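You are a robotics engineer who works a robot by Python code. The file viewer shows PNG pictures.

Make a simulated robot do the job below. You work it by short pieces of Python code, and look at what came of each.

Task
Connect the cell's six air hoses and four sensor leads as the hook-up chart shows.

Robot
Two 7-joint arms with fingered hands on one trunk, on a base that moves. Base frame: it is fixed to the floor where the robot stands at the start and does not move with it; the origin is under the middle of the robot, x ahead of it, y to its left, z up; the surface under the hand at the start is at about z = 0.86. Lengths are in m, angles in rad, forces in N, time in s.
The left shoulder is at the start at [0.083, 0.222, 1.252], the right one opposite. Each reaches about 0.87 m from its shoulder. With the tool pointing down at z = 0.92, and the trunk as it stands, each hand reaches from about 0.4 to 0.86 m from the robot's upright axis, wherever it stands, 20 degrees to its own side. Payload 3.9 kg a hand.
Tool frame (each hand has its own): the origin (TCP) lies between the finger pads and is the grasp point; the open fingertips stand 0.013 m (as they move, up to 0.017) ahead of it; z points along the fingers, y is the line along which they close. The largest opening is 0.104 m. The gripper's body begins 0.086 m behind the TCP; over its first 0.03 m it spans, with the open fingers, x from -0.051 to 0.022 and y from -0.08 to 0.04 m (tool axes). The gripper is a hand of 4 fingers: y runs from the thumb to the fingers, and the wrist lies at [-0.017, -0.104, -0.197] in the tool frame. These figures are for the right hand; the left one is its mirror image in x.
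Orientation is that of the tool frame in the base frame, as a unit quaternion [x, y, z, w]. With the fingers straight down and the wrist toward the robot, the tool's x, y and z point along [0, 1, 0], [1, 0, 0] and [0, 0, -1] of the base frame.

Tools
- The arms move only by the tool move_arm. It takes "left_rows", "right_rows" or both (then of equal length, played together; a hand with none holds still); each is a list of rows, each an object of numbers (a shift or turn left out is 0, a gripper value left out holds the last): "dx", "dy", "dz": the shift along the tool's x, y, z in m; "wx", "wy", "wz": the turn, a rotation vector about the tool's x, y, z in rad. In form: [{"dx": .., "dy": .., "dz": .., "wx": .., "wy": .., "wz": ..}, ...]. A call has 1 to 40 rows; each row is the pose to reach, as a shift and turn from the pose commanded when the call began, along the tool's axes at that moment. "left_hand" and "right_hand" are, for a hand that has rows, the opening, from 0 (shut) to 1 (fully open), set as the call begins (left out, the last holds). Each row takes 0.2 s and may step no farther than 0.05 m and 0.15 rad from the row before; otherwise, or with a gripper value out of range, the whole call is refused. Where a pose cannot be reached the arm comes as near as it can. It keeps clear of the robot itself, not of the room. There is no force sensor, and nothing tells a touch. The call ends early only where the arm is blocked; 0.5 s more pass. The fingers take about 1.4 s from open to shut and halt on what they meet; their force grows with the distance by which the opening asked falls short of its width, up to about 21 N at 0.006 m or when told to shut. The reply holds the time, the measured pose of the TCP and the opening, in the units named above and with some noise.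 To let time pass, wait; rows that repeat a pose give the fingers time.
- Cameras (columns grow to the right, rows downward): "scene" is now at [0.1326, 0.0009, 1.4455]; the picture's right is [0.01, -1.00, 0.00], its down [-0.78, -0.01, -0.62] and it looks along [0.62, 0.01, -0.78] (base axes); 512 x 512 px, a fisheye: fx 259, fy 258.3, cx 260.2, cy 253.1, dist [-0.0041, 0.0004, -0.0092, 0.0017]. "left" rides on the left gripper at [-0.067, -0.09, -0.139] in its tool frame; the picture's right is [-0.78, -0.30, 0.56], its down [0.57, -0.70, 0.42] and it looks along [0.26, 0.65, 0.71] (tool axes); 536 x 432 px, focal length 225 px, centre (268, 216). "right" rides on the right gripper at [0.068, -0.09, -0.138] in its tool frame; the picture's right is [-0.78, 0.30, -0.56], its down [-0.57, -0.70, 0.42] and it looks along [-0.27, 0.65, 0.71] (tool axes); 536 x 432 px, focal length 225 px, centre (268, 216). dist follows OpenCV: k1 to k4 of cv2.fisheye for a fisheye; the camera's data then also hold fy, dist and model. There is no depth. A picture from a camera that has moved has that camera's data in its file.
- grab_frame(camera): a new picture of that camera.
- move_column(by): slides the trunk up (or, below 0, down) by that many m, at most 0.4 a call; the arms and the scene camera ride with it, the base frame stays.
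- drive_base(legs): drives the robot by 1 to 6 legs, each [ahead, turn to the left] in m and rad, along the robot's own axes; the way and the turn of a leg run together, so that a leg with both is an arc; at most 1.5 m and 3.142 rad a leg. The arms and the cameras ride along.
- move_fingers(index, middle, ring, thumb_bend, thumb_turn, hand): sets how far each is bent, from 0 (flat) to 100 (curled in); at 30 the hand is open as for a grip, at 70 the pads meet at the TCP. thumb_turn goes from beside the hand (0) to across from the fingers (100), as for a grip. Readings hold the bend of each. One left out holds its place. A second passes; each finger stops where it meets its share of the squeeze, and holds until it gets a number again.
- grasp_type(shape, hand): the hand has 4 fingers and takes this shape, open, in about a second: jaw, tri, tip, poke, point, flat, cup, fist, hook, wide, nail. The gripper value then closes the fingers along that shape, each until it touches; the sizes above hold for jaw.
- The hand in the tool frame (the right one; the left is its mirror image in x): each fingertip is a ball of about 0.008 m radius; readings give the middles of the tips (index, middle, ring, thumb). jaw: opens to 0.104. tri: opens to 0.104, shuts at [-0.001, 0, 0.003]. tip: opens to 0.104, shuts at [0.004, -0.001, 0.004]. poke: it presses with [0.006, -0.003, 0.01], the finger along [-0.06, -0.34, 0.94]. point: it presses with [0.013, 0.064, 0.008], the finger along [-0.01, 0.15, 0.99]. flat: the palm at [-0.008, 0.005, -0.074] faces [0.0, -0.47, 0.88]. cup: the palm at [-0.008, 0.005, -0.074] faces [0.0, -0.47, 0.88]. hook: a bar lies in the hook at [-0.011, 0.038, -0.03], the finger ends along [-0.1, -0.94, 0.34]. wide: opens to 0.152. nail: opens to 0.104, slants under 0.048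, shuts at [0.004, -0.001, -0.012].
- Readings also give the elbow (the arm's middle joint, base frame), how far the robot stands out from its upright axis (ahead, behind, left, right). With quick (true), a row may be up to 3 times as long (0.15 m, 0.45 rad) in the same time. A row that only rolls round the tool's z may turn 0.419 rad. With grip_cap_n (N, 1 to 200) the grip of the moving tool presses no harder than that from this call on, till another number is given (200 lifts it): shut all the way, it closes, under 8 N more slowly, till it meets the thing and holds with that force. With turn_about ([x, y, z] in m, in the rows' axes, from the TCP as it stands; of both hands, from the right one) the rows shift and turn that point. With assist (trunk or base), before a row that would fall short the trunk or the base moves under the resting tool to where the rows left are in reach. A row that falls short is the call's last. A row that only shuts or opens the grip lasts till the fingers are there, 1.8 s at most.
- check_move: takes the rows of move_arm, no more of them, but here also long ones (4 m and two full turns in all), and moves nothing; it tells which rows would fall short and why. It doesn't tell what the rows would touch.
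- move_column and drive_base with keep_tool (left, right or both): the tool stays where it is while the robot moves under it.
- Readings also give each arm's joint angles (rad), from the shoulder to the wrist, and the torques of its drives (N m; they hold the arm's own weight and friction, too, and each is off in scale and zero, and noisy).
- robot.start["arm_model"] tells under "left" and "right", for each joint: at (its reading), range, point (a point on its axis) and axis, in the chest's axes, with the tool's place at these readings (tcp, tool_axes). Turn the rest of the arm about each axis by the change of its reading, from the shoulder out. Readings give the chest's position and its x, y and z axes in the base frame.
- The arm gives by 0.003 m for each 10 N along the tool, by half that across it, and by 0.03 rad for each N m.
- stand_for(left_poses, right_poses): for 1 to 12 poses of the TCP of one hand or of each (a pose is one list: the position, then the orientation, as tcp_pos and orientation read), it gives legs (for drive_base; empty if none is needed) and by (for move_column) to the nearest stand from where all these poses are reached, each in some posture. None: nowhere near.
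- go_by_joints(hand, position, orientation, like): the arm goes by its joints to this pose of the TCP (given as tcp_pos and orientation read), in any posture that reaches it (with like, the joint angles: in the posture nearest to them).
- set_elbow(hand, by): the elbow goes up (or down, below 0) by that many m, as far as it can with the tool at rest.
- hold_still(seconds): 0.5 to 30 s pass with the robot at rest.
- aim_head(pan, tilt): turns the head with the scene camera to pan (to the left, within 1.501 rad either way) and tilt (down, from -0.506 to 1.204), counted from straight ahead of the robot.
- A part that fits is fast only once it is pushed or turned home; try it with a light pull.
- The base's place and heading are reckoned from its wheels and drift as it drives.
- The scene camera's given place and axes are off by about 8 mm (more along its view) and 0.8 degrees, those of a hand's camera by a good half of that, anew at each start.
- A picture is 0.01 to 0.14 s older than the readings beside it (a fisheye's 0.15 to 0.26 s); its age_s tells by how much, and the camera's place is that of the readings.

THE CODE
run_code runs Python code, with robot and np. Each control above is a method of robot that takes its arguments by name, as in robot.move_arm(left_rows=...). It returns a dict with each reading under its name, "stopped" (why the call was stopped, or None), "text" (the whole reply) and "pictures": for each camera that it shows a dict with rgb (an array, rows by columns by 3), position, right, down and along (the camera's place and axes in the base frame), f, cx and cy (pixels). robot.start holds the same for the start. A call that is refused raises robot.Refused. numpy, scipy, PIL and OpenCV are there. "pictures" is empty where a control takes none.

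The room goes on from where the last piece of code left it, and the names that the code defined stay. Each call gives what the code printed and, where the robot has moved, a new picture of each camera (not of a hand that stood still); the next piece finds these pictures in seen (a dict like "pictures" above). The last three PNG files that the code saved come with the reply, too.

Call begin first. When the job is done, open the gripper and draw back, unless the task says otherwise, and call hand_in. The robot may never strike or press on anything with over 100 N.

Request:
begin()

```text
The code runs in /workdir/runs/start0.
clock: 0.0
left_tcp_pos: [0.5466, 0.2643, 1.2037]
left_orientation: [0.707, 0.707, 0.0, 0.0]
left_gripper_width: 0.1037
left_shape: jaw
left_bend: [30.0, 30.0, 30.0, 30.0, 98.0]
left_fingertips: [[-0.0122, 0.0589, 0.0031], [0.011, 0.0604, 0.0039], [0.0354, 0.0597, 0.0004], [0.0006, -0.0608, 0.0004]]
left_joint angles: [0.688, 0.81, -0.052, 2.159, 0.833, -1.974, 0.649]
left_joint torques: [13.04, 7.46, 6.51, 2.69, -0.83, 0.64, 0.13]
left_elbow: [0.2692, 0.4073, 1.1241]
right_tcp_pos: [0.5334, -0.2262, 1.1854]
right_orientation: [0.708, 0.706, 0.0, -0.001]
right_gripper_width: 0.1036
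right_shape: jaw
right_bend: [30.0, 30.0, 30.0, 30.0, 98.0]
right_fingertips: [[0.0122, 0.0588, 0.0033], [-0.0115, 0.0602, 0.0049], [-0.035, 0.0593, -0.0001], [-0.0003, -0.0598, 0.0012]]
right_joint angles: [1.168, 1.63, -0.852, 2.321, 1.333, -1.288, 1.08]
right_joint torques: [10.84, 4.48, 8.47, -3.01, -1.48, 0.6, 0.03]
right_elbow: [0.1822, -0.4892, 1.3229]
trunk travel left (down, up): [-0.7, 0.24]
robot x, y, heading: [-0.0035, 0.0006, 0.001]
stands out: [0.624, 0.235, 0.486, 0.558]
chest position: [0.0003, 0.0004, 1.2477]
chest axes: [[1.0, 0.0, -0.0002], [0.0, 1.0, 0.0], [0.0002, 0.0, 1.0]]
head pan, tilt: [0.01, 0.895]
at 0 s; pictures: scene, right, left
```

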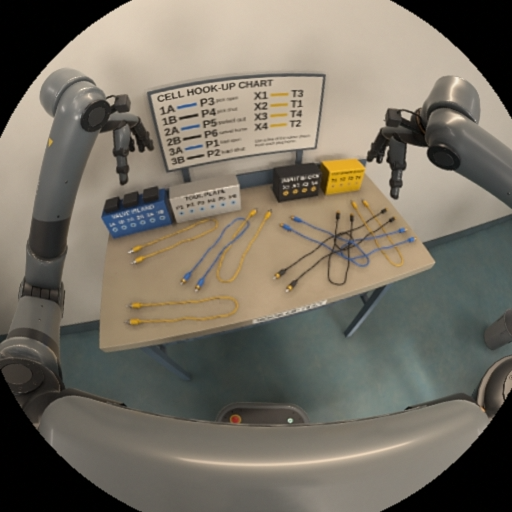

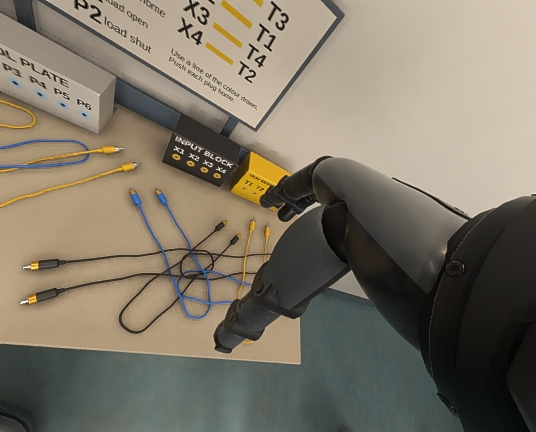

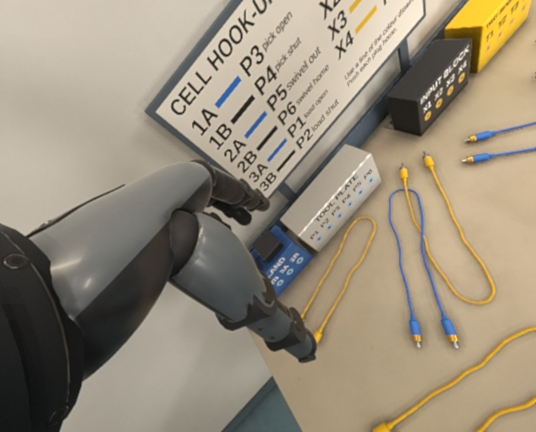

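```python
import numpy as np, cv2, os
from PIL import Image
print(robot.start.keys())
print(robot.start['arm_model'])
for k,v in robot.start['pictures'].items():
    print(k,{a:b for a,b in v.items() if a!='rgb'})
im=robot.start['pictures']['scene']['rgb']
Image.fromarray(im[60:360,80:450]).resize((1480,1200),Image.LANCZOS).save('a.png')
im=robot.start['pictures']['right']['rgb']
Image.fromarray(im[0:380,0:350]).resize((1400,1520),Image.LANCZOS).save('b.png')
im=robot.start['pictures']['left']['rgb']
Image.fromarray(im[0:432,130:536]).resize((1218,1296),Image.LANCZOS).save('c.png')
print(os.getcwd(), os.listdir('.'))
print([m for m in dir(robot) if not m.startswith('_')])
```

```text
dict_keys(['stopped', 'text', 'clock', 'left_tcp_pos', 'left_orientation', 'left_gripper_width', 'left_shape', 'left_bend', 'left_fingertips', 'left_joint angles', 'left_joint torques', 'left_elbow', 'right_tcp_pos', 'right_orientation', 'right_gripper_width', 'right_shape', 'right_bend', 'right_fingertips', 'right_joint angles', 'right_joint torques', 'right_elbow', 'trunk travel left (down, up)', 'robot x, y, heading', 'stands out', 'chest position', 'chest axes', 'head pan, tilt', 'pictures', 'arm_model'])
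{'left': {'at': [0.68679, 0.80913, -0.05236, 2.15915, 0.83182, -1.97432, 0.64961], 'range': [[-1.15192, 2.96706], [-0.40143, 2.56563], [-2.56563, 2.56563], [0.03491, 2.51327], [-2.86234, 2.86234], [-2.00713, 2.00713], [-3.00197, 3.00197]], 'point': [[0.0698, 0.1536, 0.0001], [0.0828, 0.2217, 0.0045], [0.1308, 0.2794, -0.0389], [0.2664, 0.4074, -0.1232], [0.3312, 0.3594, -0.0439], [0.4417, 0.2795, 0.1534], [0.4748, 0.2795, 0.1094]], 'axis': [[0.0001, -0.9553, -0.2955], [0.7732, -0.1874, 0.6059], [-0.5537, -0.6652, 0.5009], [0.2684, -0.7119, -0.6489], [-0.3485, 0.5563, -0.7544], [-0.483, -0.7963, -0.3641], [-0.6019, 0.0, 0.7986]], 'slides': [False, False, False, False, False, False, False], 'tcp': [0.5461, 0.2627, -0.0432], 'tool_axes': [[0.0001, 1.0, 0.0], [1.0, -0.0001, 0.0001], [0.0001, 0.0, -1.0]]}, 'right': {'at': [1.16763, 1.62979, -0.85155, 2.32129, 1.33361, -1.28735, 1.08001], 'range': [[-1.15192, 2.96706], [-0.40143, 2.56563], [-2.56563, 2.56563], [0.03491, 2.51327], [-2.86234, 2.86234], [-2.00713, 2.00713], [-3.00197, 3.00197]], 'point': [[0.0698, -0.1535, 0.0001], [0.0887, -0.2194, 0.012], [0.1077, -0.3022, 0.0291], [0.1799, -0.4877, 0.0767], [0.2614, -0.4108, 0.0915], [0.4278, -0.2438, 0.1357], [0.4609, -0.2438, 0.0917]], 'axis': [[-0.0001, -0.9553, 0.2955], [-0.3922, -0.2718, -0.8788], [0.2196, -0.9554, 0.1975], [-0.2935, 0.1284, 0.9473], [0.5307, 0.8461, 0.0497], [0.7039, -0.4726, 0.5303], [0.6017, 0.0001, -0.7987]], 'slides': [False, False, False, False, False, False, False], 'tcp': [0.5322, -0.227, -0.0609], 'tool_axes': [[0.0012, 1.0, 0.001], [1.0, -0.0012, -0.0001], [-0.0001, 0.001, -1.0]]}}
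scene {'position': array([1.3260e-01, 9.0000e-04, 1.4455e+00]), 'right': array([ 0.0104, -0.9999,  0.    ]), 'down': array([-0.7808, -0.0081, -0.6247]), 'along': array([ 0.6247,  0.0065, -0.7809]), 'f': 259.0, 'cx': 260.2, 'cy': 253.1, 'fy': 258.3, 'dist': array([-0.0041,  0.0004, -0.0092,  0.0017]), 'model': 'fisheye', 'age_s': 0.155}
right {'position': array([ 0.4443, -0.1589,  1.3256]), 'right': array([ 0.2945, -0.7768,  0.5566]), 'down': array([-0.7021, -0.571 , -0.4255]), 'along': array([ 0.6484, -0.2655, -0.7135]), 'f': 225.3, 'cx': 268.0, 'cy': 216.0, 'age_s': 0.095}
left {'position': array([0.457 , 0.1964, 1.344 ]), 'right': array([-0.2971, -0.776 , -0.5564]), 'down': array([-0.7014,  0.5727, -0.4242]), 'along': array([ 0.6478,  0.2642, -0.7145]), 'f': 225.3, 'cx': 268.0, 'cy': 216.0, 'age_s': 0.114}
/workdir/runs/start0 ['now.json', '.link', '.new', 'a.png', '.mark', 'c.png', '.shown', 'printed.txt', 'pics', 'b.png']
['Refused', 'start']
at 0 s; pictures: a.png, b.png, c.png
```

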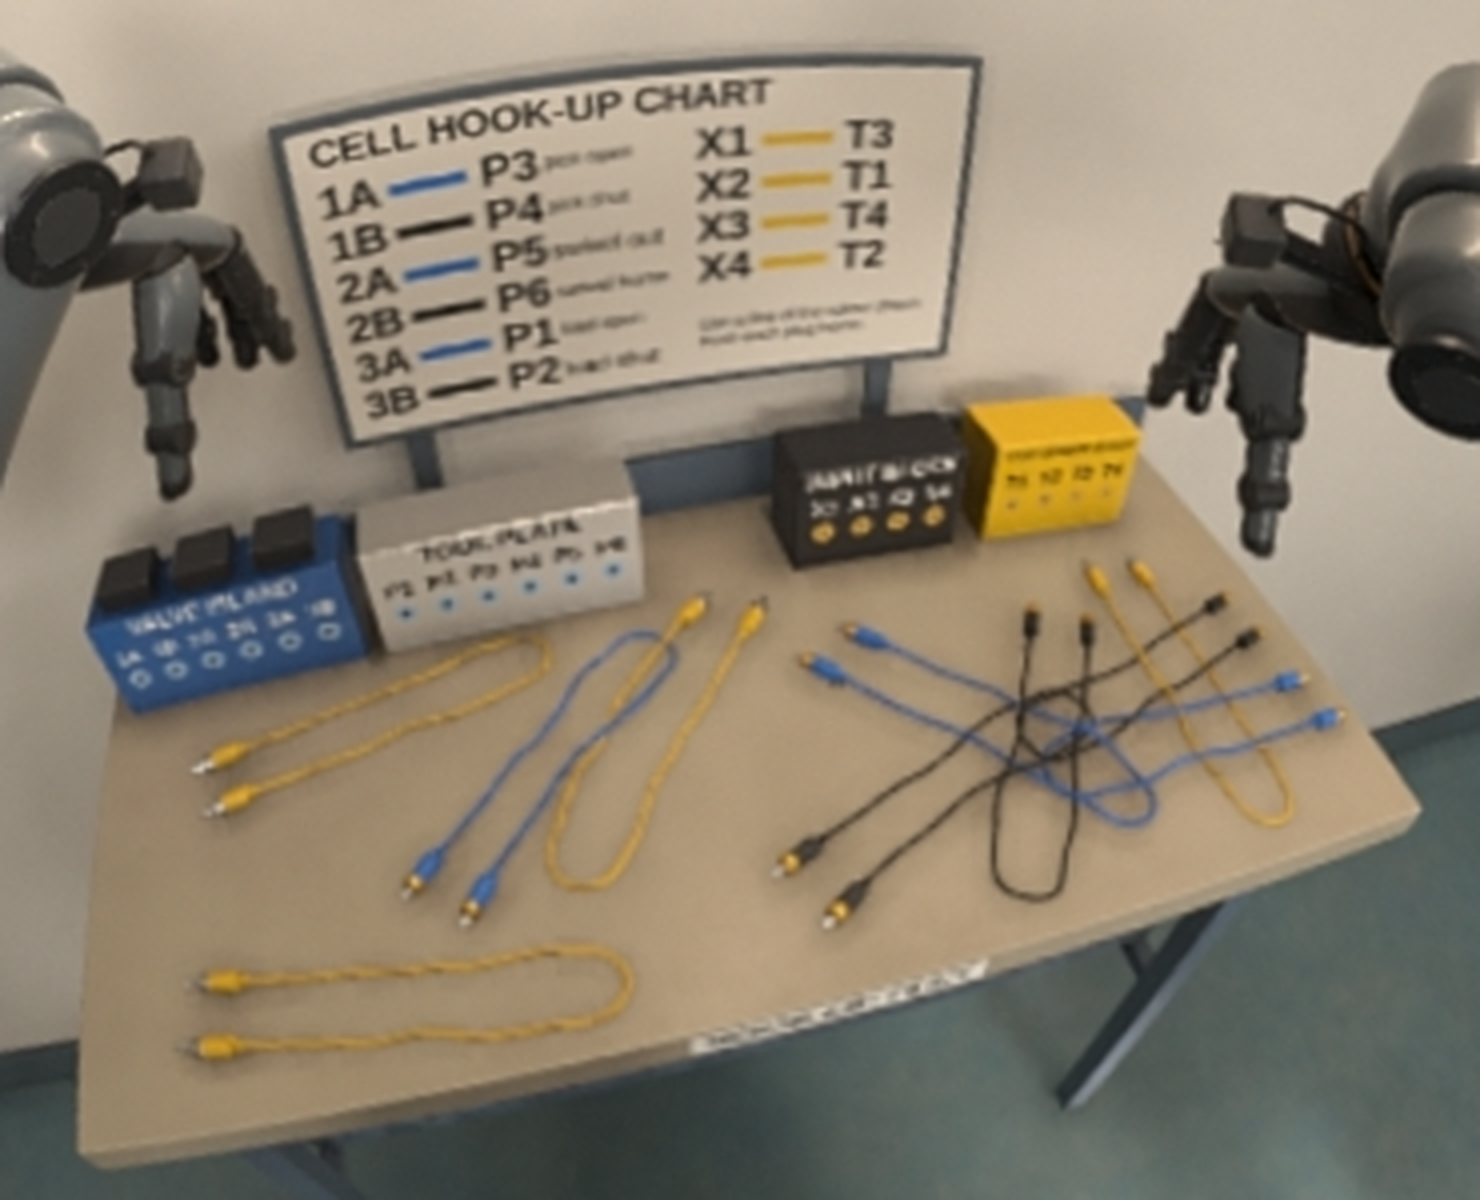

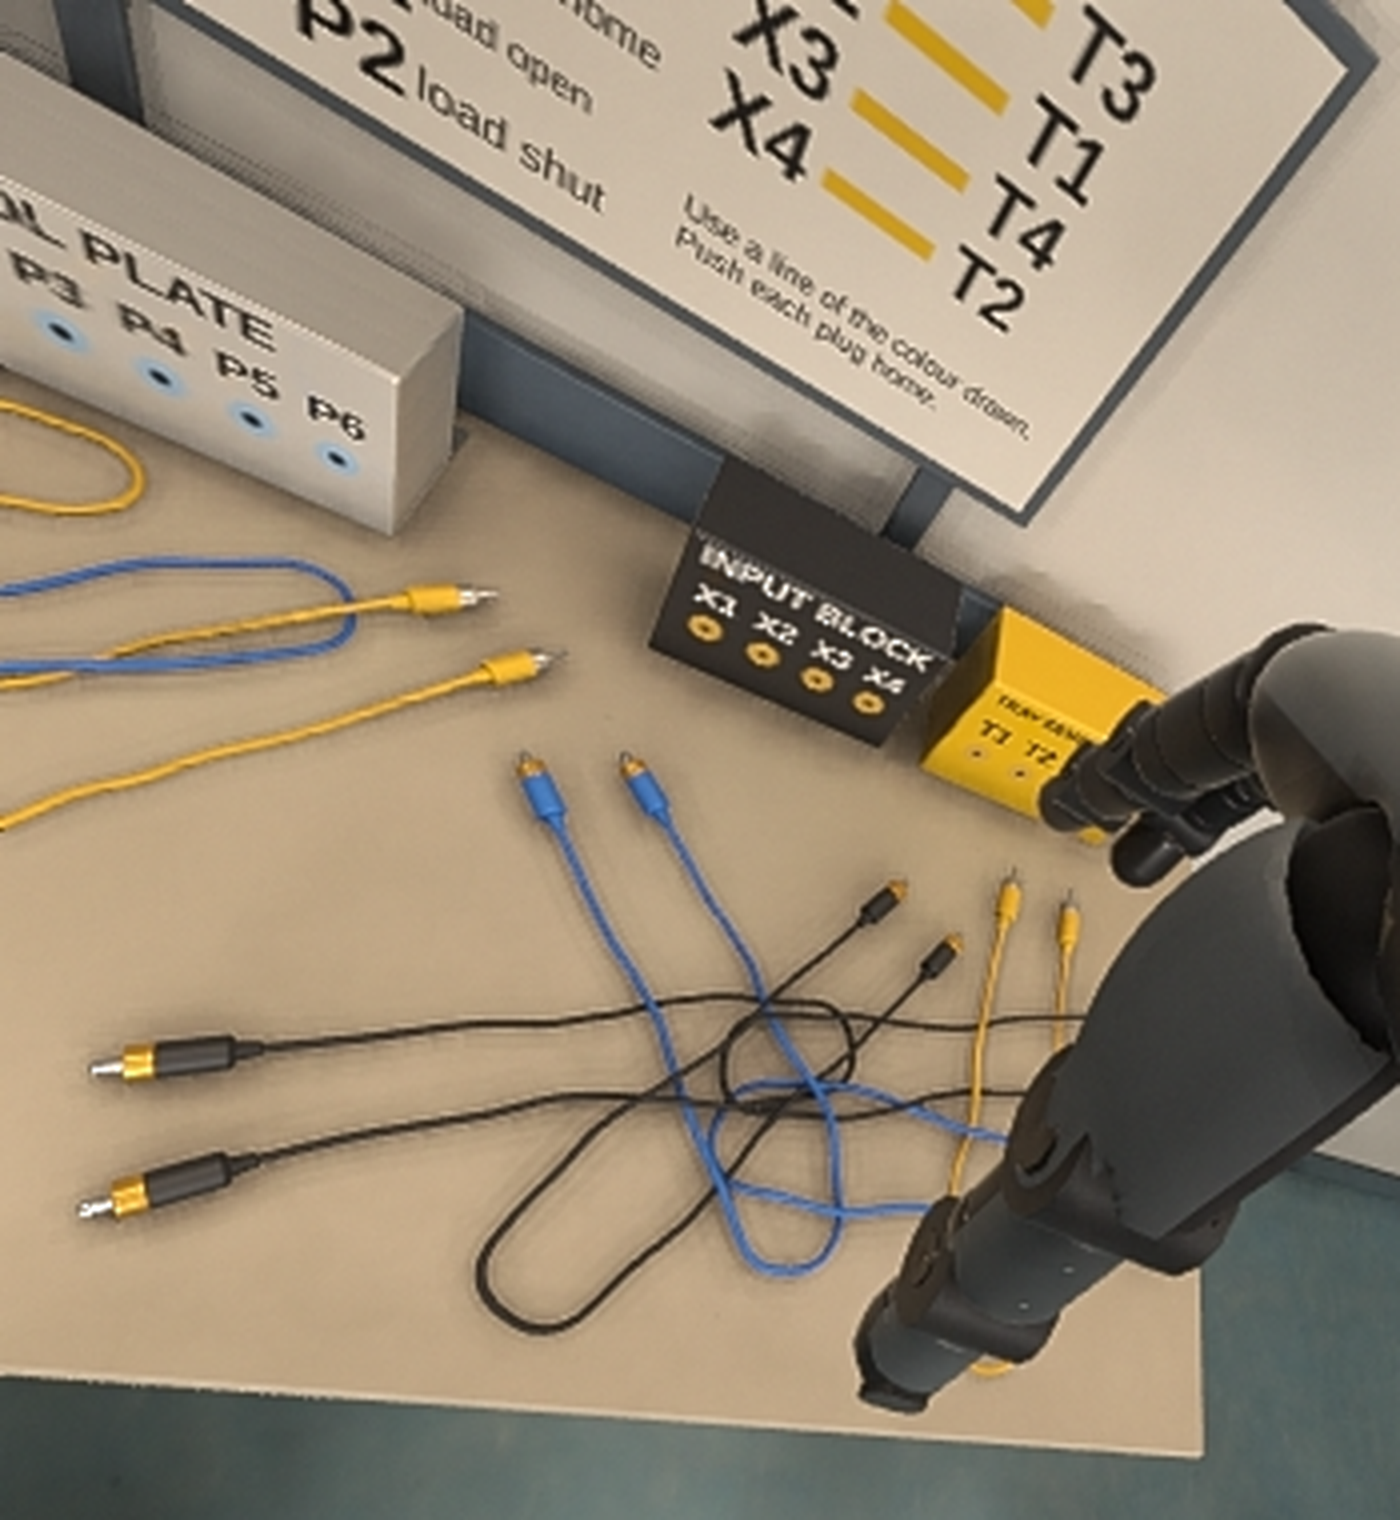

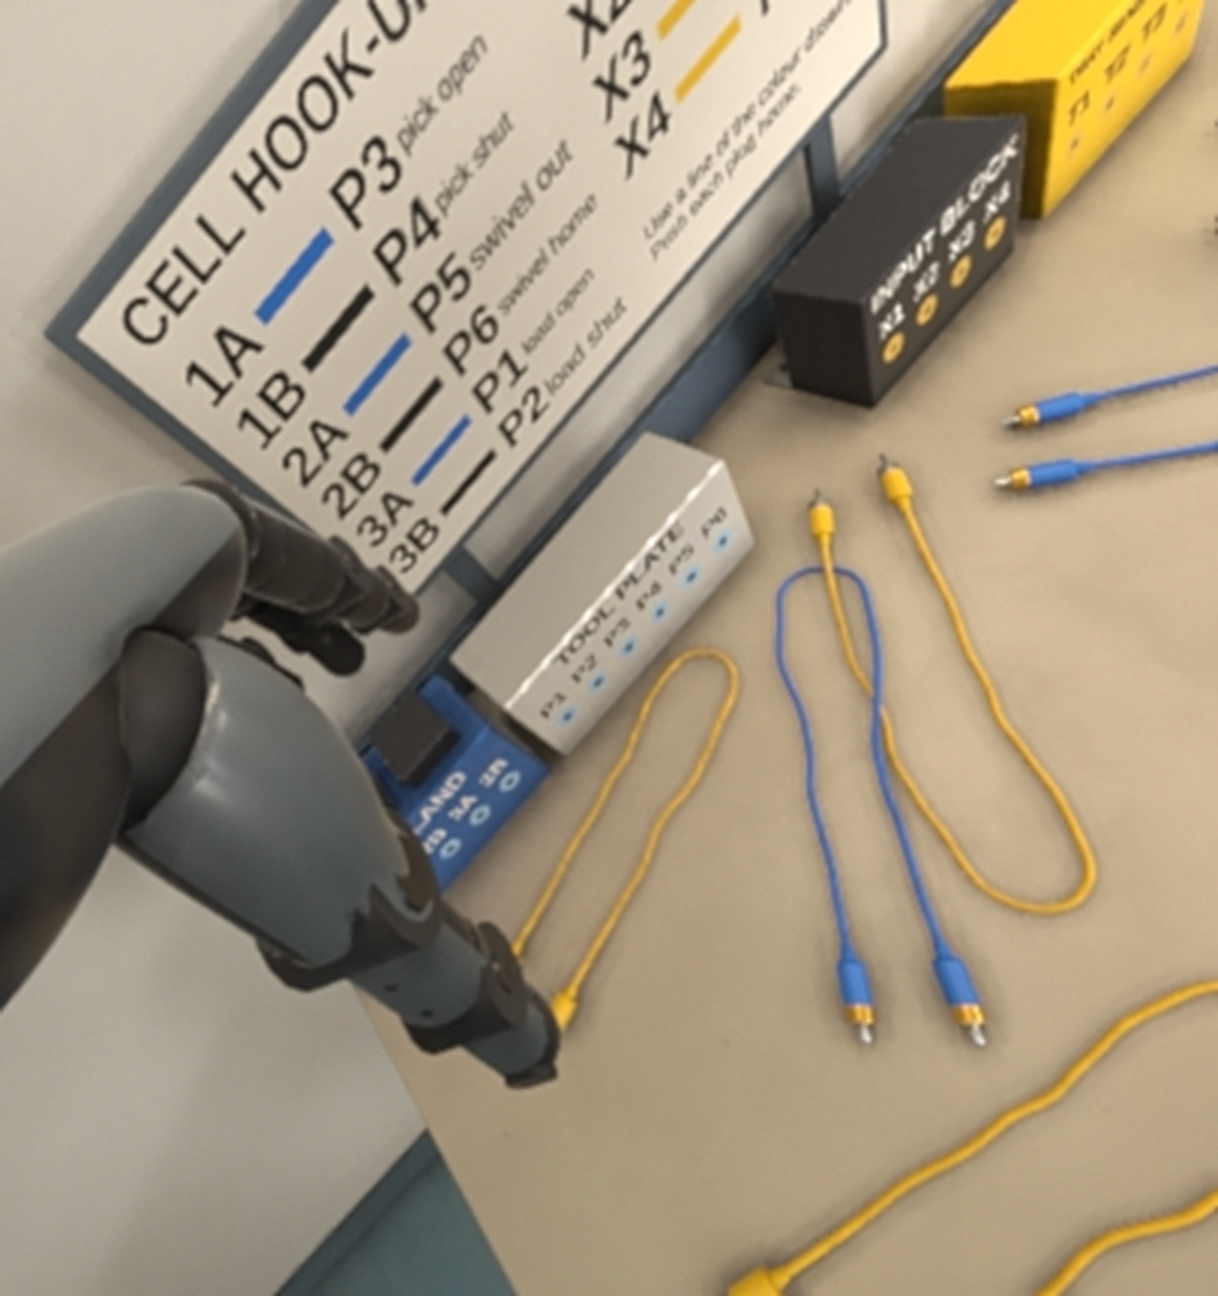

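```python
import time
print(open('now.json').read()[:600]); print(os.listdir('pics'))
lib='''
import numpy as np, cv2, time, pickle
from PIL import Image, ImageDraw
from scipy.spatial.transform import Rotation as Rot
np.set_printoptions(precision=4,suppress=True,linewidth=160)
def camR(c): return np.array([c['right'],c['down'],c['along']]).T
def proj(c,P):
    P=np.atleast_2d(np.array(P,float))
    q=(P-c['position'])@camR(c)
    if c.get('model')=='fisheye':
        r=np.hypot(q[:,0],q[:,1]); th=np.arctan2(r,q[:,2]); k=c['dist']
        td=th*(1+k[0]*th**2+k[1]*th**4+k[2]*th**6+k[3]*th**8)
        s=td/np.maximum(r,1e-9)
        return np.c_[c['cx']+c['f']*s*q[:,0],c['cy']+c['fy']*s*q[:,1]]
    return np.c_[c['cx']+c['f']*q[:,0]/q[:,2],c['cy']+c['f']*q[:,1]/q[:,2]]
def ray(c,uv):
    u,v=uv
    if c.get('model')=='fisheye':
        x=(u-c['cx'])/c['f']; y=(v-c['cy'])/c['fy']; td=np.hypot(x,y); th=td; k=c['dist']
        for _ in range(20): th=td/(1+k[0]*th**2+k[1]*th**4+k[2]*th**6+k[3]*th**8)
        d=np.array([np.sin(th)*x/max(td,1e-9),np.sin(th)*y/max(td,1e-9),np.cos(th)])
    else:
        d=np.array([(u-c['cx'])/c['f'],(v-c['cy'])/c['f'],1.]); d/=np.linalg.norm(d)
    d=camR(c)@d
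    return d/np.linalg.norm(d)
def onz(c,uv,z):
    d=ray(c,uv); return c['position']+d*(z-c['position'][2])/d[2]
def tri(obs):
    A=np.zeros((3,3)); b=np.zeros(3)
    for c,uv in obs:
        d=ray(c,uv); M=np.eye(3)-np.outer(d,d); A+=M; b+=M@c['position']
    P=np.linalg.solve(A,b)
    return P,[np.round(proj(c,P)[0]-uv,1) for c,uv in obs]
def crop(c,box,s=4,name='a.png',marks=(),grid=True):
    im=c['rgb'] if isinstance(c,dict) else c
    x0,y0,x1,y1=[int(a) for a in box]
    x0=max(x0,0);y0=max(y0,0);x1=min(x1,im.shape[1]);y1=min(y1,im.shape[0])
    I=Image.fromarray(im[y0:y1,x0:x1]).resize(((x1-x0)*s,(y1-y0)*s),Image.BICUBIC)
    D=ImageDraw.Draw(I)
    if grid:
        st=10 if s>=5 else 20
        for x in range((x0//st+1)*st,x1,st):
            X=(x-x0+.5)*s; D.line([X,0,X,7],fill=(255,0,0)); D.text((X-8,8),str(x),fill=(255,0,0))
        for y in range((y0//st+1)*st,y1,st):
            Y=(y-y0+.5)*s; D.line([0,Y,7,Y],fill=(255,0,0)); D.text((9,Y-5),str(y),fill=(255,0,0))
    for m in marks:
        X=(m[0]-x0+.5)*s;Y=(m[1]-y0+.5)*s
        D.line([X-5,Y,X+5,Y],fill=(255,0,255));D.line([X,Y-5,X,Y+5],fill=(255,0,255))
    if name: I.save(name)
    return I
def plane_view(c,o,ex,ey,w,h,res):
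    U,V=np.meshgrid(np.arange(w),np.arange(h))
    P=np.array(o)+U.reshape(-1,1)*res*np.array(ex)+V.reshape(-1,1)*res*np.array(ey)
    uv=proj(c,P).astype(np.float32)
    bad=((P-c['position'])@c['along'])<0.005
    uv[bad]=-10
    return cv2.remap(c['rgb'],uv[:,0].reshape(h,w),uv[:,1].reshape(h,w),cv2.INTER_CUBIC)
def topview(c,x0,x1,y0,y1,z,res=0.001,name='a.png',step=0.05):
    w=int((y1-y0)/res);h=int((x1-x0)/res)
    I=Image.fromarray(plane_view(c,[x1,y1,z],[0,-1,0],[-1,0,0],w,h,res)); D=ImageDraw.Draw(I)
    for x in np.arange(np.ceil(x0/step)*step,x1,step):
        Y=(x1-x)/res; D.text((2,Y-5),'%.2f'%x,fill=(255,0,0))
        for y in np.arange(np.ceil(y0/step)*step,y1,step):
            X=(y1-y)/res; D.line([X-2,Y,X+2,Y],fill=(255,0,0));D.line([X,Y-2,X,Y+2],fill=(255,0,0))
    for y in np.arange(np.ceil(y0/step)*step,y1,step):
        D.text(((y1-y)/res-12,2),'%.2f'%y,fill=(255,0,0))
    if name: I.save(name)
    return I
'''
open('lib.py','w').write(lib); exec(lib)
S0=robot.start['pictures']
def fc(x,y): return (80+x/4-.5+.125,60+y/4-.5+.125)
def fr(x,y): return (x/4-.375,y/4-.375)
def fl(x,y): return (130+x/3-.333,y/3-.333)
for n,a,b,c in [('P6',(613,570),(337,458),(722,541)),('P3',(488,596),(62,331),(629,647)),('X1',(824,532),(705,628),(893,347)),('X4',(934,516),(868,703),(994,234)),('cornerTP',(646,598),(392,535),(752,545)),('blueplug',(825,668),(543,800),(1052,475)),('yplug',(750,618),(510,668),(895,483))]:
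    print(n,tri([(S0['scene'],fc(*a)),(S0['right'],fr(*b)),(S0['left'],fl(*c))]))
topview(S0['scene'],0.2,1.0,-0.7,0.6,0.865,0.001,'a.png')
topview(S0['right'],0.2,1.0,-0.7,0.6,0.865,0.001,'b.png')
topview(S0['left'],0.2,1.0,-0.7,0.6,0.865,0.001,'c.png')
```

```text
{"scene": "pics/001_scene", "right": "pics/001_right", "left": "pics/001_left"}
['001_scene.png', '001_right.png', '000_scene.png', '000_left.json', '001_right.json', '000_left.png', '000_scene.json', '000_right.png', '001_left.png', '001_left.json', '001_scene.json', '000_right.json']
P6 (array([0.7543, 0.1032, 0.9166]), [array([-3.1,  1.6]), array([ 3.2, -1. ]), array([ 3.2, -2.4])])
P3 (array([0.725 , 0.1974, 0.9172]), [array([-2.5,  1.5]), array([ 2.3, -1.2]), array([ 2.6, -2.3])])
X1 (array([ 0.8053, -0.0633,  0.9159]), [array([-3.8,  1.6]), array([ 4. , -0.8]), array([ 4.3, -2.2])])
X4 (array([ 0.8351, -0.1583,  0.9139]), [array([-4. ,  1.4]), array([ 4.2, -0.4]), array([ 4.6, -2.1])])
cornerTP (array([0.7622, 0.0815, 0.8793]), [array([-3.6,  1.7]), array([ 3.3, -0.8]), array([ 3.6, -2.6])])
blueplug (array([ 0.679 , -0.0608,  0.8849]), [array([-3.4,  1.4]), array([ 3.6, -0.6]), array([ 4.7, -2.4])])
yplug (array([ 0.7318, -0.0049,  0.8867]), [array([-3.1,  1.4]), array([ 3.7, -1.2]), array([ 4.1, -1.6])])
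at 0 s; pictures: a.png, b.png, c.png
```

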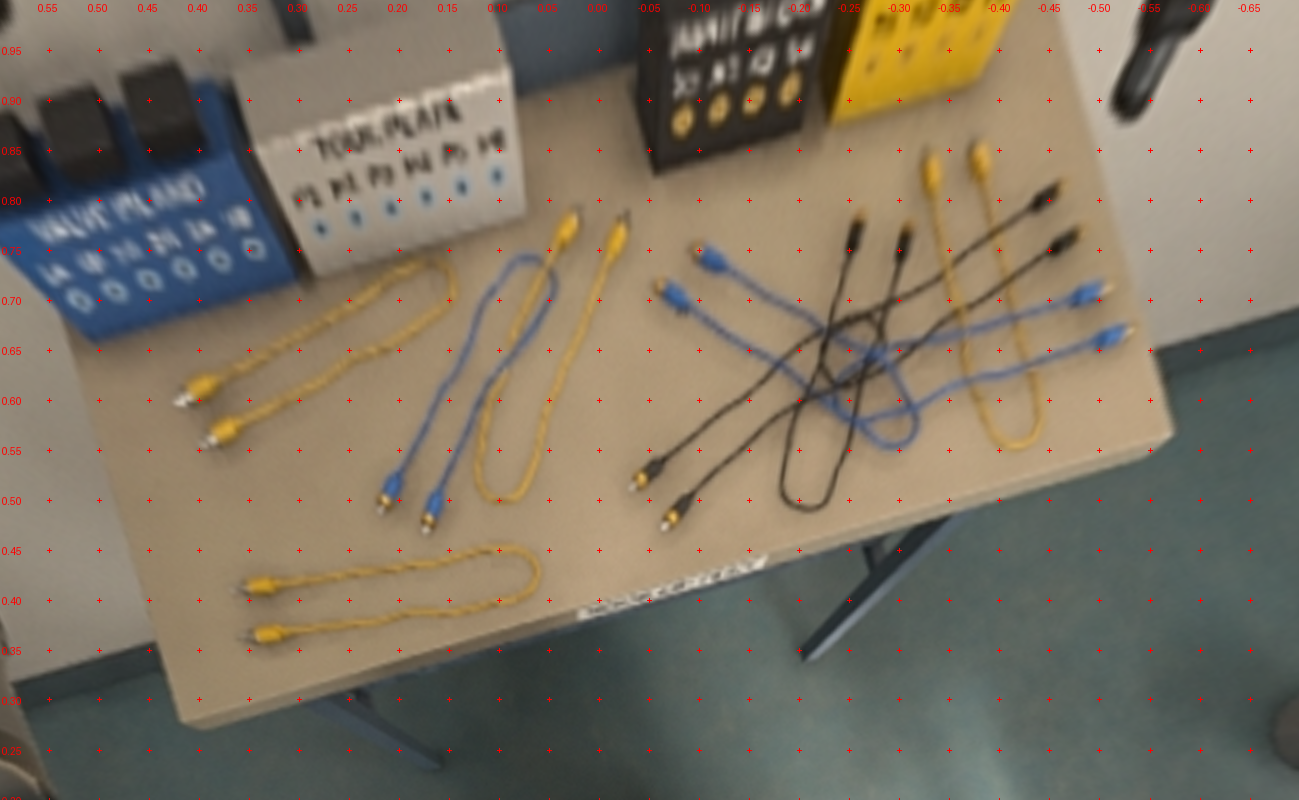

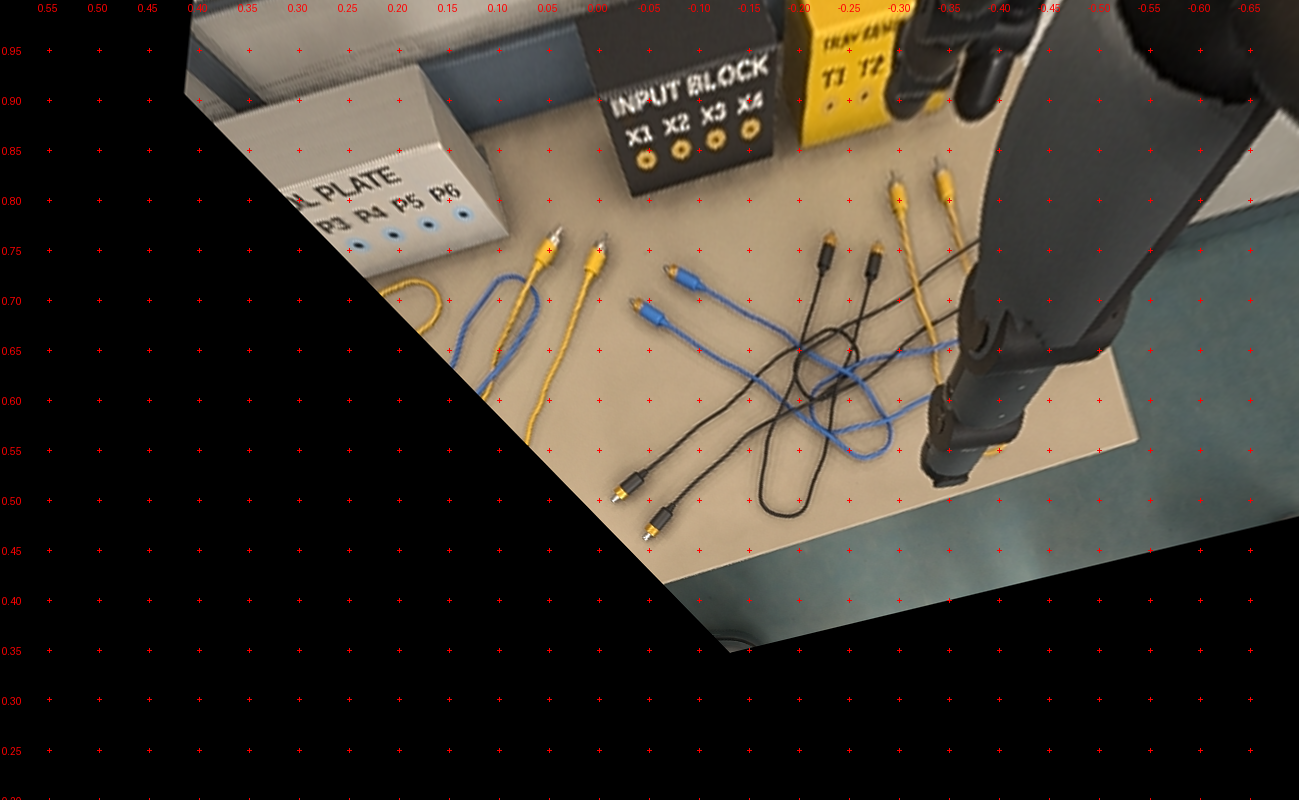

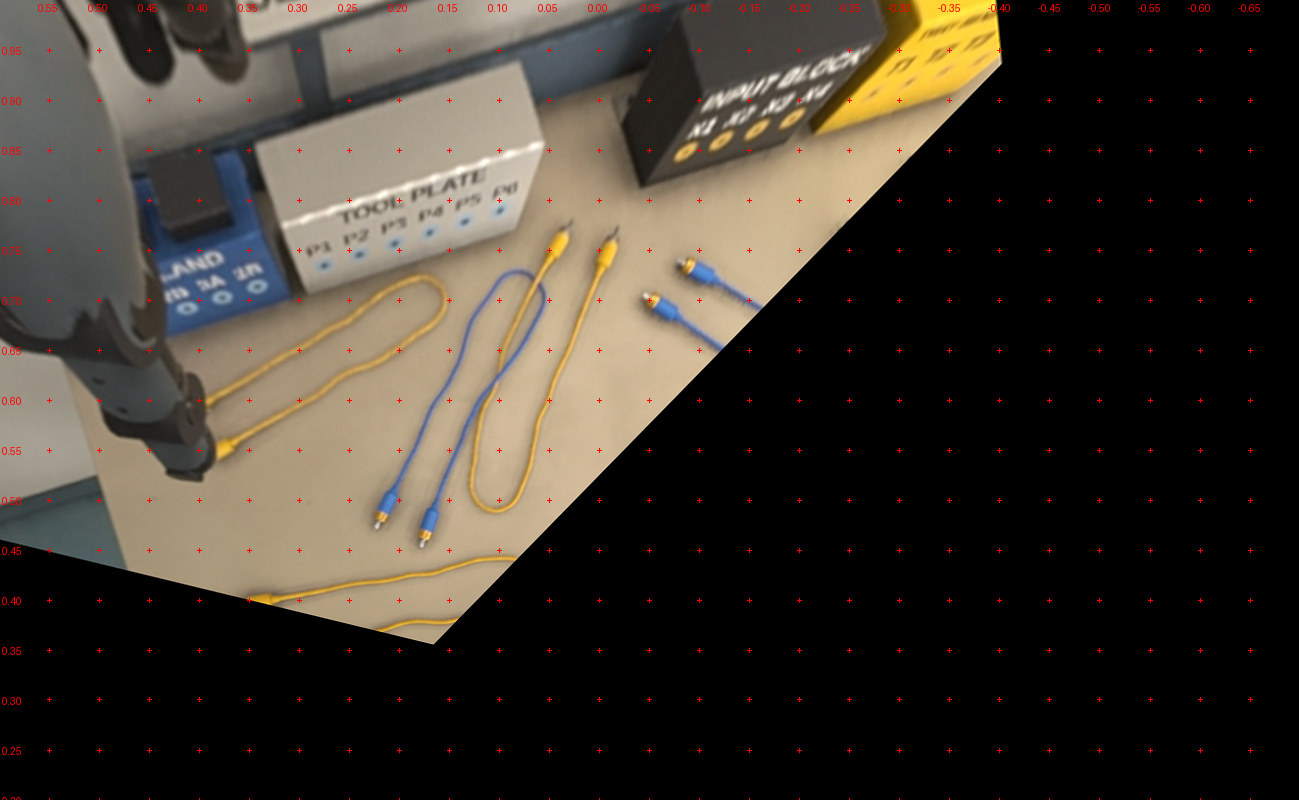

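```python
rs=[robot.grab_frame(camera='right') for i in range(6)]
print(rs[0]['text'])
for r in rs: print(r['clock'],r.get('right_tcp_pos'),r.get('right_orientation'),r['pictures']['right']['position'],r['pictures']['right']['along'])
ims=[]
for sh in ['tri','tip','nail']:
    r=robot.grasp_type(shape=sh,hand='right')
    print(sh,r['right_bend'],r['right_fingertips'],r['right_gripper_width'])
    r=robot.move_arm(right_rows=[{}]*6,right_hand=0.13)
    print(sh,r['right_bend'],r['right_fingertips'],r['right_gripper_width'],list(r['pictures']))
    a=robot.grab_frame(camera='right')['pictures']['right']
    ims.append(np.array(crop(a,(170,100,450,360),3,None)))
Image.fromarray(np.hstack(ims)).save('a.png')
```

```text
taken
Traceback (most recent call last):
  File "code3", line 3, in <module>
    for r in rs: print(r['clock'],r.get('right_tcp_pos'),r.get('right_orientation'),r['pictures']['right']['position'],r['pictures']['right']['along'])
                       ~^^^^^^^^^
KeyError: 'clock'
at 0 s; pictures: none, as the robot has not moved
```

```python
print(rs[0].keys())
for r in rs: print(r['pictures']['right']['position'],r['pictures']['right']['along'],r['pictures']['right']['age_s'])
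for i in range(4):
    r=robot.hold_still(seconds=0.5)
    print(r['clock'],r.get('right_tcp_pos'),r.get('right_orientation'),r['right_joint angles'],r['right_joint torques'],r['chest position'])
ims=[]
for sh in ['tri','tip','nail']:
    r=robot.grasp_type(shape=sh,hand='right')
    print(sh,r['right_bend'],r['right_fingertips'],r['right_gripper_width'])
    r=robot.move_arm(right_rows=[{}]*6,right_hand=0.13)
    print(sh,r['right_bend'],r['right_fingertips'],r['right_gripper_width'],list(r['pictures']))
    a=robot.grab_frame(camera='right')['pictures']['right']
    ims.append(np.array(crop(a,(170,100,450,360),3,None)))
Image.fromarray(np.hstack(ims)).save('a.png')
```

```text
dict_keys(['stopped', 'text', 'taken', 'pictures'])
[ 0.4443 -0.1589  1.3256] [ 0.6484 -0.2655 -0.7135] 0.095
[ 0.4443 -0.1589  1.3256] [ 0.6484 -0.2655 -0.7135] 0.095
[ 0.4443 -0.1589  1.3256] [ 0.6484 -0.2655 -0.7135] 0.095
[ 0.4443 -0.1589  1.3256] [ 0.6484 -0.2655 -0.7135] 0.095
[ 0.4443 -0.1589  1.3256] [ 0.6484 -0.2655 -0.7135] 0.095
[ 0.4443 -0.1589  1.3256] [ 0.6484 -0.2655 -0.7135] 0.095
0.5 [0.5334, -0.2262, 1.1856] [0.708, 0.706, 0.0, -0.001] [1.168, 1.63, -0.852, 2.321, 1.333, -1.288, 1.08] [10.81, 5.11, 8.76, -2.75, -1.52, 0.53, -0.01] [0.0003, 0.0004, 1.2477]
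1.0 [0.5334, -0.2262, 1.1855] [0.708, 0.706, 0.0, -0.001] [1.168, 1.63, -0.852, 2.321, 1.333, -1.288, 1.08] [11.0, 4.57, 8.71, -2.89, -1.45, 0.6, 0.0] [0.0003, 0.0004, 1.2477]
1.5 [0.5334, -0.2262, 1.1855] [0.708, 0.706, 0.0, -0.001] [1.168, 1.63, -0.852, 2.321, 1.333, -1.288, 1.08] [10.91, 4.72, 8.74, -2.86, -1.46, 0.53, 0.01] [0.0003, 0.0004, 1.2477]
2.0 [0.5334, -0.2262, 1.1855] [0.708, 0.706, 0.0, -0.001] [1.168, 1.63, -0.852, 2.321, 1.333, -1.288, 1.08] [10.95, 4.94, 8.56, -3.21, -1.49, 0.56, -0.04] [0.0003, 0.0004, 1.2477]
tri [30.0, 30.0, 92.0, 30.0, 98.0] [[0.0122, 0.0588, 0.0033], [-0.0115, 0.0602, 0.0049], [-0.0299, -0.0075, -0.0485], [-0.0003, -0.0598, 0.0012]] 0.1038
tri [65.0, 65.0, 95.0, 65.0, 100.0] [[0.0074, 0.015, 0.0038], [-0.0105, 0.0148, 0.0042], [-0.0299, -0.0071, -0.0538], [-0.0002, -0.015, 0.0028]] 0.0136 []
tip [31.0, 92.0, 95.0, 30.0, 98.0] [[0.0122, 0.0572, 0.0031], [-0.0113, -0.0039, -0.0456], [-0.0299, -0.0071, -0.0538], [-0.0001, -0.0596, 0.0016]] 0.1033
tip [65.0, 93.0, 95.0, 67.0, 100.0] [[0.0078, 0.014, 0.0041], [-0.01, -0.0027, -0.0451], [-0.0299, -0.0071, -0.0538], [0.0007, -0.0142, 0.0026]] 0.0111 []
nail [31.0, 93.0, 95.0, 30.0, 98.0] [[0.0124, 0.0577, 0.0024], [-0.01, -0.0027, -0.0451], [-0.0299, -0.0071, -0.0538], [0.0001, -0.0591, 0.0007]] 0.1021
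nail [73.0, 93.0, 95.0, 50.0, 100.0] [[0.0081, 0.014, -0.0114], [-0.0112, -0.0036, -0.0451], [-0.0299, -0.0071, -0.0538], [0.0013, -0.0161, -0.0126]] 0.0142 []
at 14 s; pictures: scene, right
```

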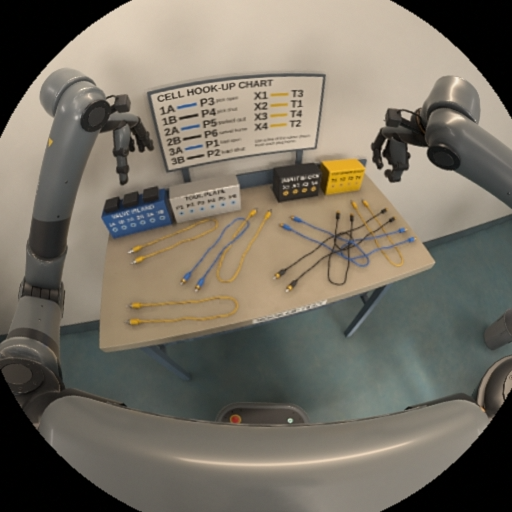

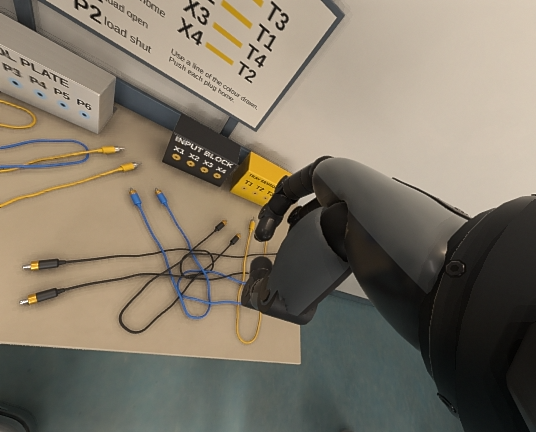

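View /workdir/runs/start0/a.png

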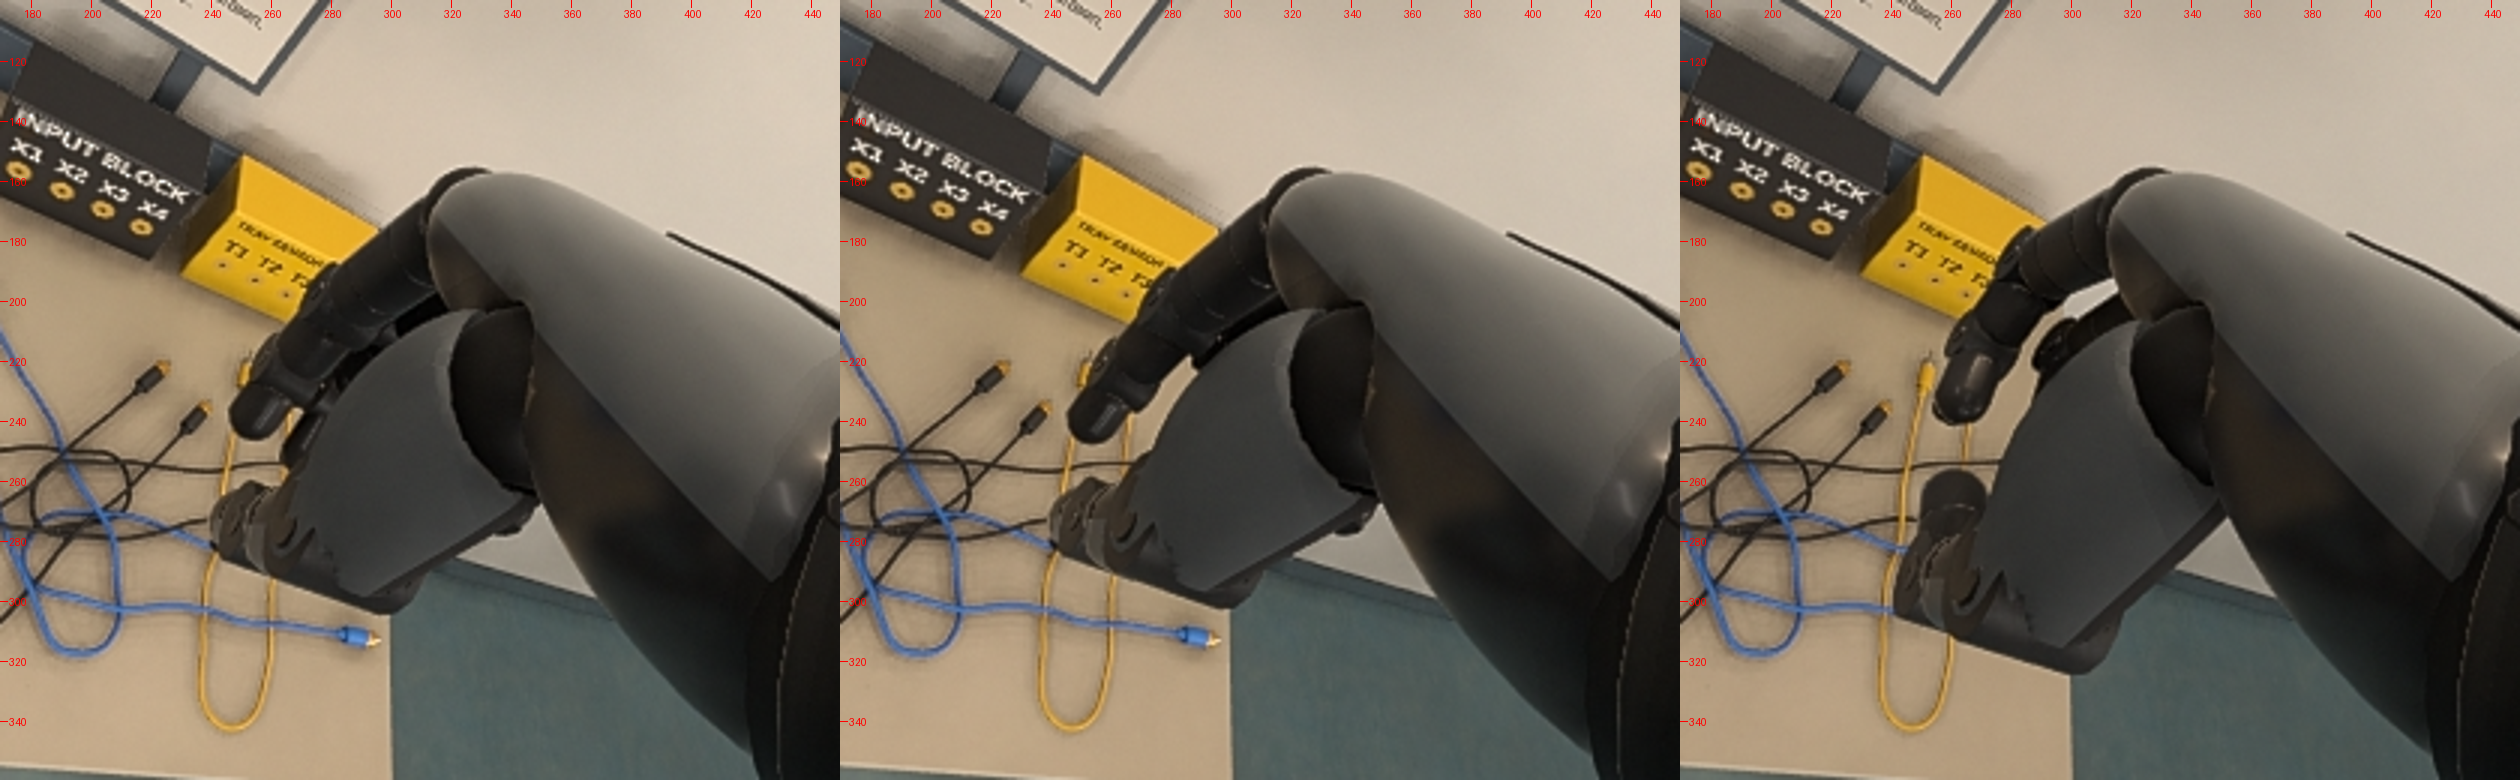

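```python
lib2='''
AM=robot.start['arm_model']
for h in AM:
    for k in ['at','range','point','axis','tcp','tool_axes']: AM[h][k]=np.array(AM[h][k],float)
    AM[h]['axis']/=np.linalg.norm(AM[h]['axis'],axis=1)[:,None]
def rodr(a,t):
    K=np.array([[0,-a[2],a[1]],[a[2],0,-a[0]],[-a[1],a[0],0]])
    return np.eye(3)+np.sin(t)*K+(1-np.cos(t))*K@K
def fk(h,q,full=False):
    m=AM[h]; R=np.eye(3); t=np.zeros(3); ax=[];pt=[]
    for i in range(7):
        ax.append(R@m['axis'][i]); pt.append(R@m['point'][i]+t)
        Ri=rodr(m['axis'][i],q[i]-m['at'][i]); ti=m['point'][i]-Ri@m['point'][i]
        t=R@ti+t; R=R@Ri
    p=R@m['tcp']+t; RR=R@m['tool_axes'].T
    ax=np.array(ax);pt=np.array(pt)
    if full: return p,RR,np.vstack([np.cross(ax,p-pt).T,ax.T]),pt
    return p,RR
def rlog(R): return cv2.Rodrigues(np.ascontiguousarray(R))[0].ravel()
def rexp(v): return cv2.Rodrigues(np.array(v,float))[0]
def ik(h,p,R,q0,it=60,center=0.1,mar=0.03):
    lo,hi=AM[h]['range'].T; q=np.array(q0,float); mid=(lo+hi)/2; half=(hi-lo)/2
    for k in range(it):
        pp,RR,J,pt=fk(h,q,True)
        e=np.r_[p-pp,0.3*rlog(R@RR.T)]; J=J*np.array([1,1,1,.3,.3,.3])[:,None]
        Jp=J.T@np.linalg.inv(J@J.T+1e-4*np.eye(6))
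        dq=Jp@e
        if k<it-10:
            u=(q-mid)/half
            dq+=(np.eye(7)-Jp@J)@(-center*u**5*5/half)
        elif np.linalg.norm(e)<1e-4: break
        n=np.abs(dq).max()
        if n>0.4: dq*=0.4/n
        q=np.clip(q+dq,lo+mar,hi-mar)
    pp,RR=fk(h,q); err=np.linalg.norm(np.r_[p-pp,0.3*rlog(R@RR.T)])
    return q,err,np.minimum(q-lo,hi-q).min()
def ikall(h,p,R,n=8,seed=0):
    rg=np.random.default_rng(seed); lo,hi=AM[h]['range'].T; out=[]
    for i in range(n):
        q0=AM[h]['at'] if i==0 else rg.uniform(lo+.3*(hi-lo)/2,hi-.3*(hi-lo)/2)
        q,e,m=ik(h,p,R,q0)
        if e<1e-3: out.append((m,q))
    return sorted(out,key=lambda a:-a[0])
def graspR(h,yaw,t,sign=1):
    # plug points along yaw (horizontal); t: lean of the fingers toward the plug tip; sign=+1: plug tip on the index side
    a=np.array([np.cos(yaw),np.sin(yaw),0]); Z=np.array([0,0,1.])
    z=np.sin(t)*a-np.cos(t)*Z; f=np.cos(t)*a+np.sin(t)*Z
    x=f*sign*(1 if h=='right' else -1)
    return np.array([x,np.cross(z,x),z]).T
'''
open('lib2.py','w').write(lib2); exec(lib2)
t0=time.time()
h='right'
for cz in [1.25]:
  for pos in [(0.7,-0.4),(0.7,-0.15),(0.7,0.1),(0.5,-0.2)]:
    for t in [0,25,45]:
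        row=[]
        for yaw in range(-180,180,30):
            s=ikall(h,np.array([pos[0],pos[1],0.9-cz]),graspR(h,np.radians(yaw),np.radians(t)),4)
            row.append('%4.2f'%s[0][0] if s else '  - ')
        print(cz,pos,t,' '.join(row))
print(list(range(-180,180,30)),time.time()-t0)
```

```text
1.25 (0.7, -0.4) 0   -    -    -    -    -    -  0.50 0.73 1.06 1.20 1.00   - 
1.25 (0.7, -0.4) 25   -    -    -    -    -  0.38 0.58 1.01 1.12 0.98   -    - 
1.25 (0.7, -0.4) 45   -    -    -    -    -  0.40 0.74 1.08 1.17   -    -    - 
1.25 (0.7, -0.15) 0   -    -    -    -    -    -  0.39 0.48 0.72 1.05 1.11 1.07
1.25 (0.7, -0.15) 25   -    -    -    -    -  0.22 0.32 0.61 0.98 1.05 1.02   - 
1.25 (0.7, -0.15) 45   -    -    -    -    -  0.21 0.43 0.68 0.98 1.15   -    - 
1.25 (0.7, 0.1) 0   -    -    -    -    -    -    -    -    -  0.52 0.67 0.54
1.25 (0.7, 0.1) 25   -    -    -    -    -    -    -  0.30 0.56 0.74 0.65   - 
1.25 (0.7, 0.1) 45   -    -    -    -    -    -    -  0.32 0.53 0.76   -    - 
1.25 (0.5, -0.2) 0 0.95 0.80 0.53 0.36 0.36   -  0.03 0.28 0.30 0.41 0.30 0.41
1.25 (0.5, -0.2) 25 0.70 0.40 0.26 0.26   -  0.03 0.30 0.38 0.27 0.54 0.48 0.90
1.25 (0.5, -0.2) 45 0.29   -    -  0.09   -  0.19 0.45 0.40 0.36 0.48 0.87 0.78
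[-180, -150, -120, -90, -60, -30, 0, 30, 60, 90, 120, 150] 5.7455878257751465
at 14 s; pictures: none, as the robot has not moved
```

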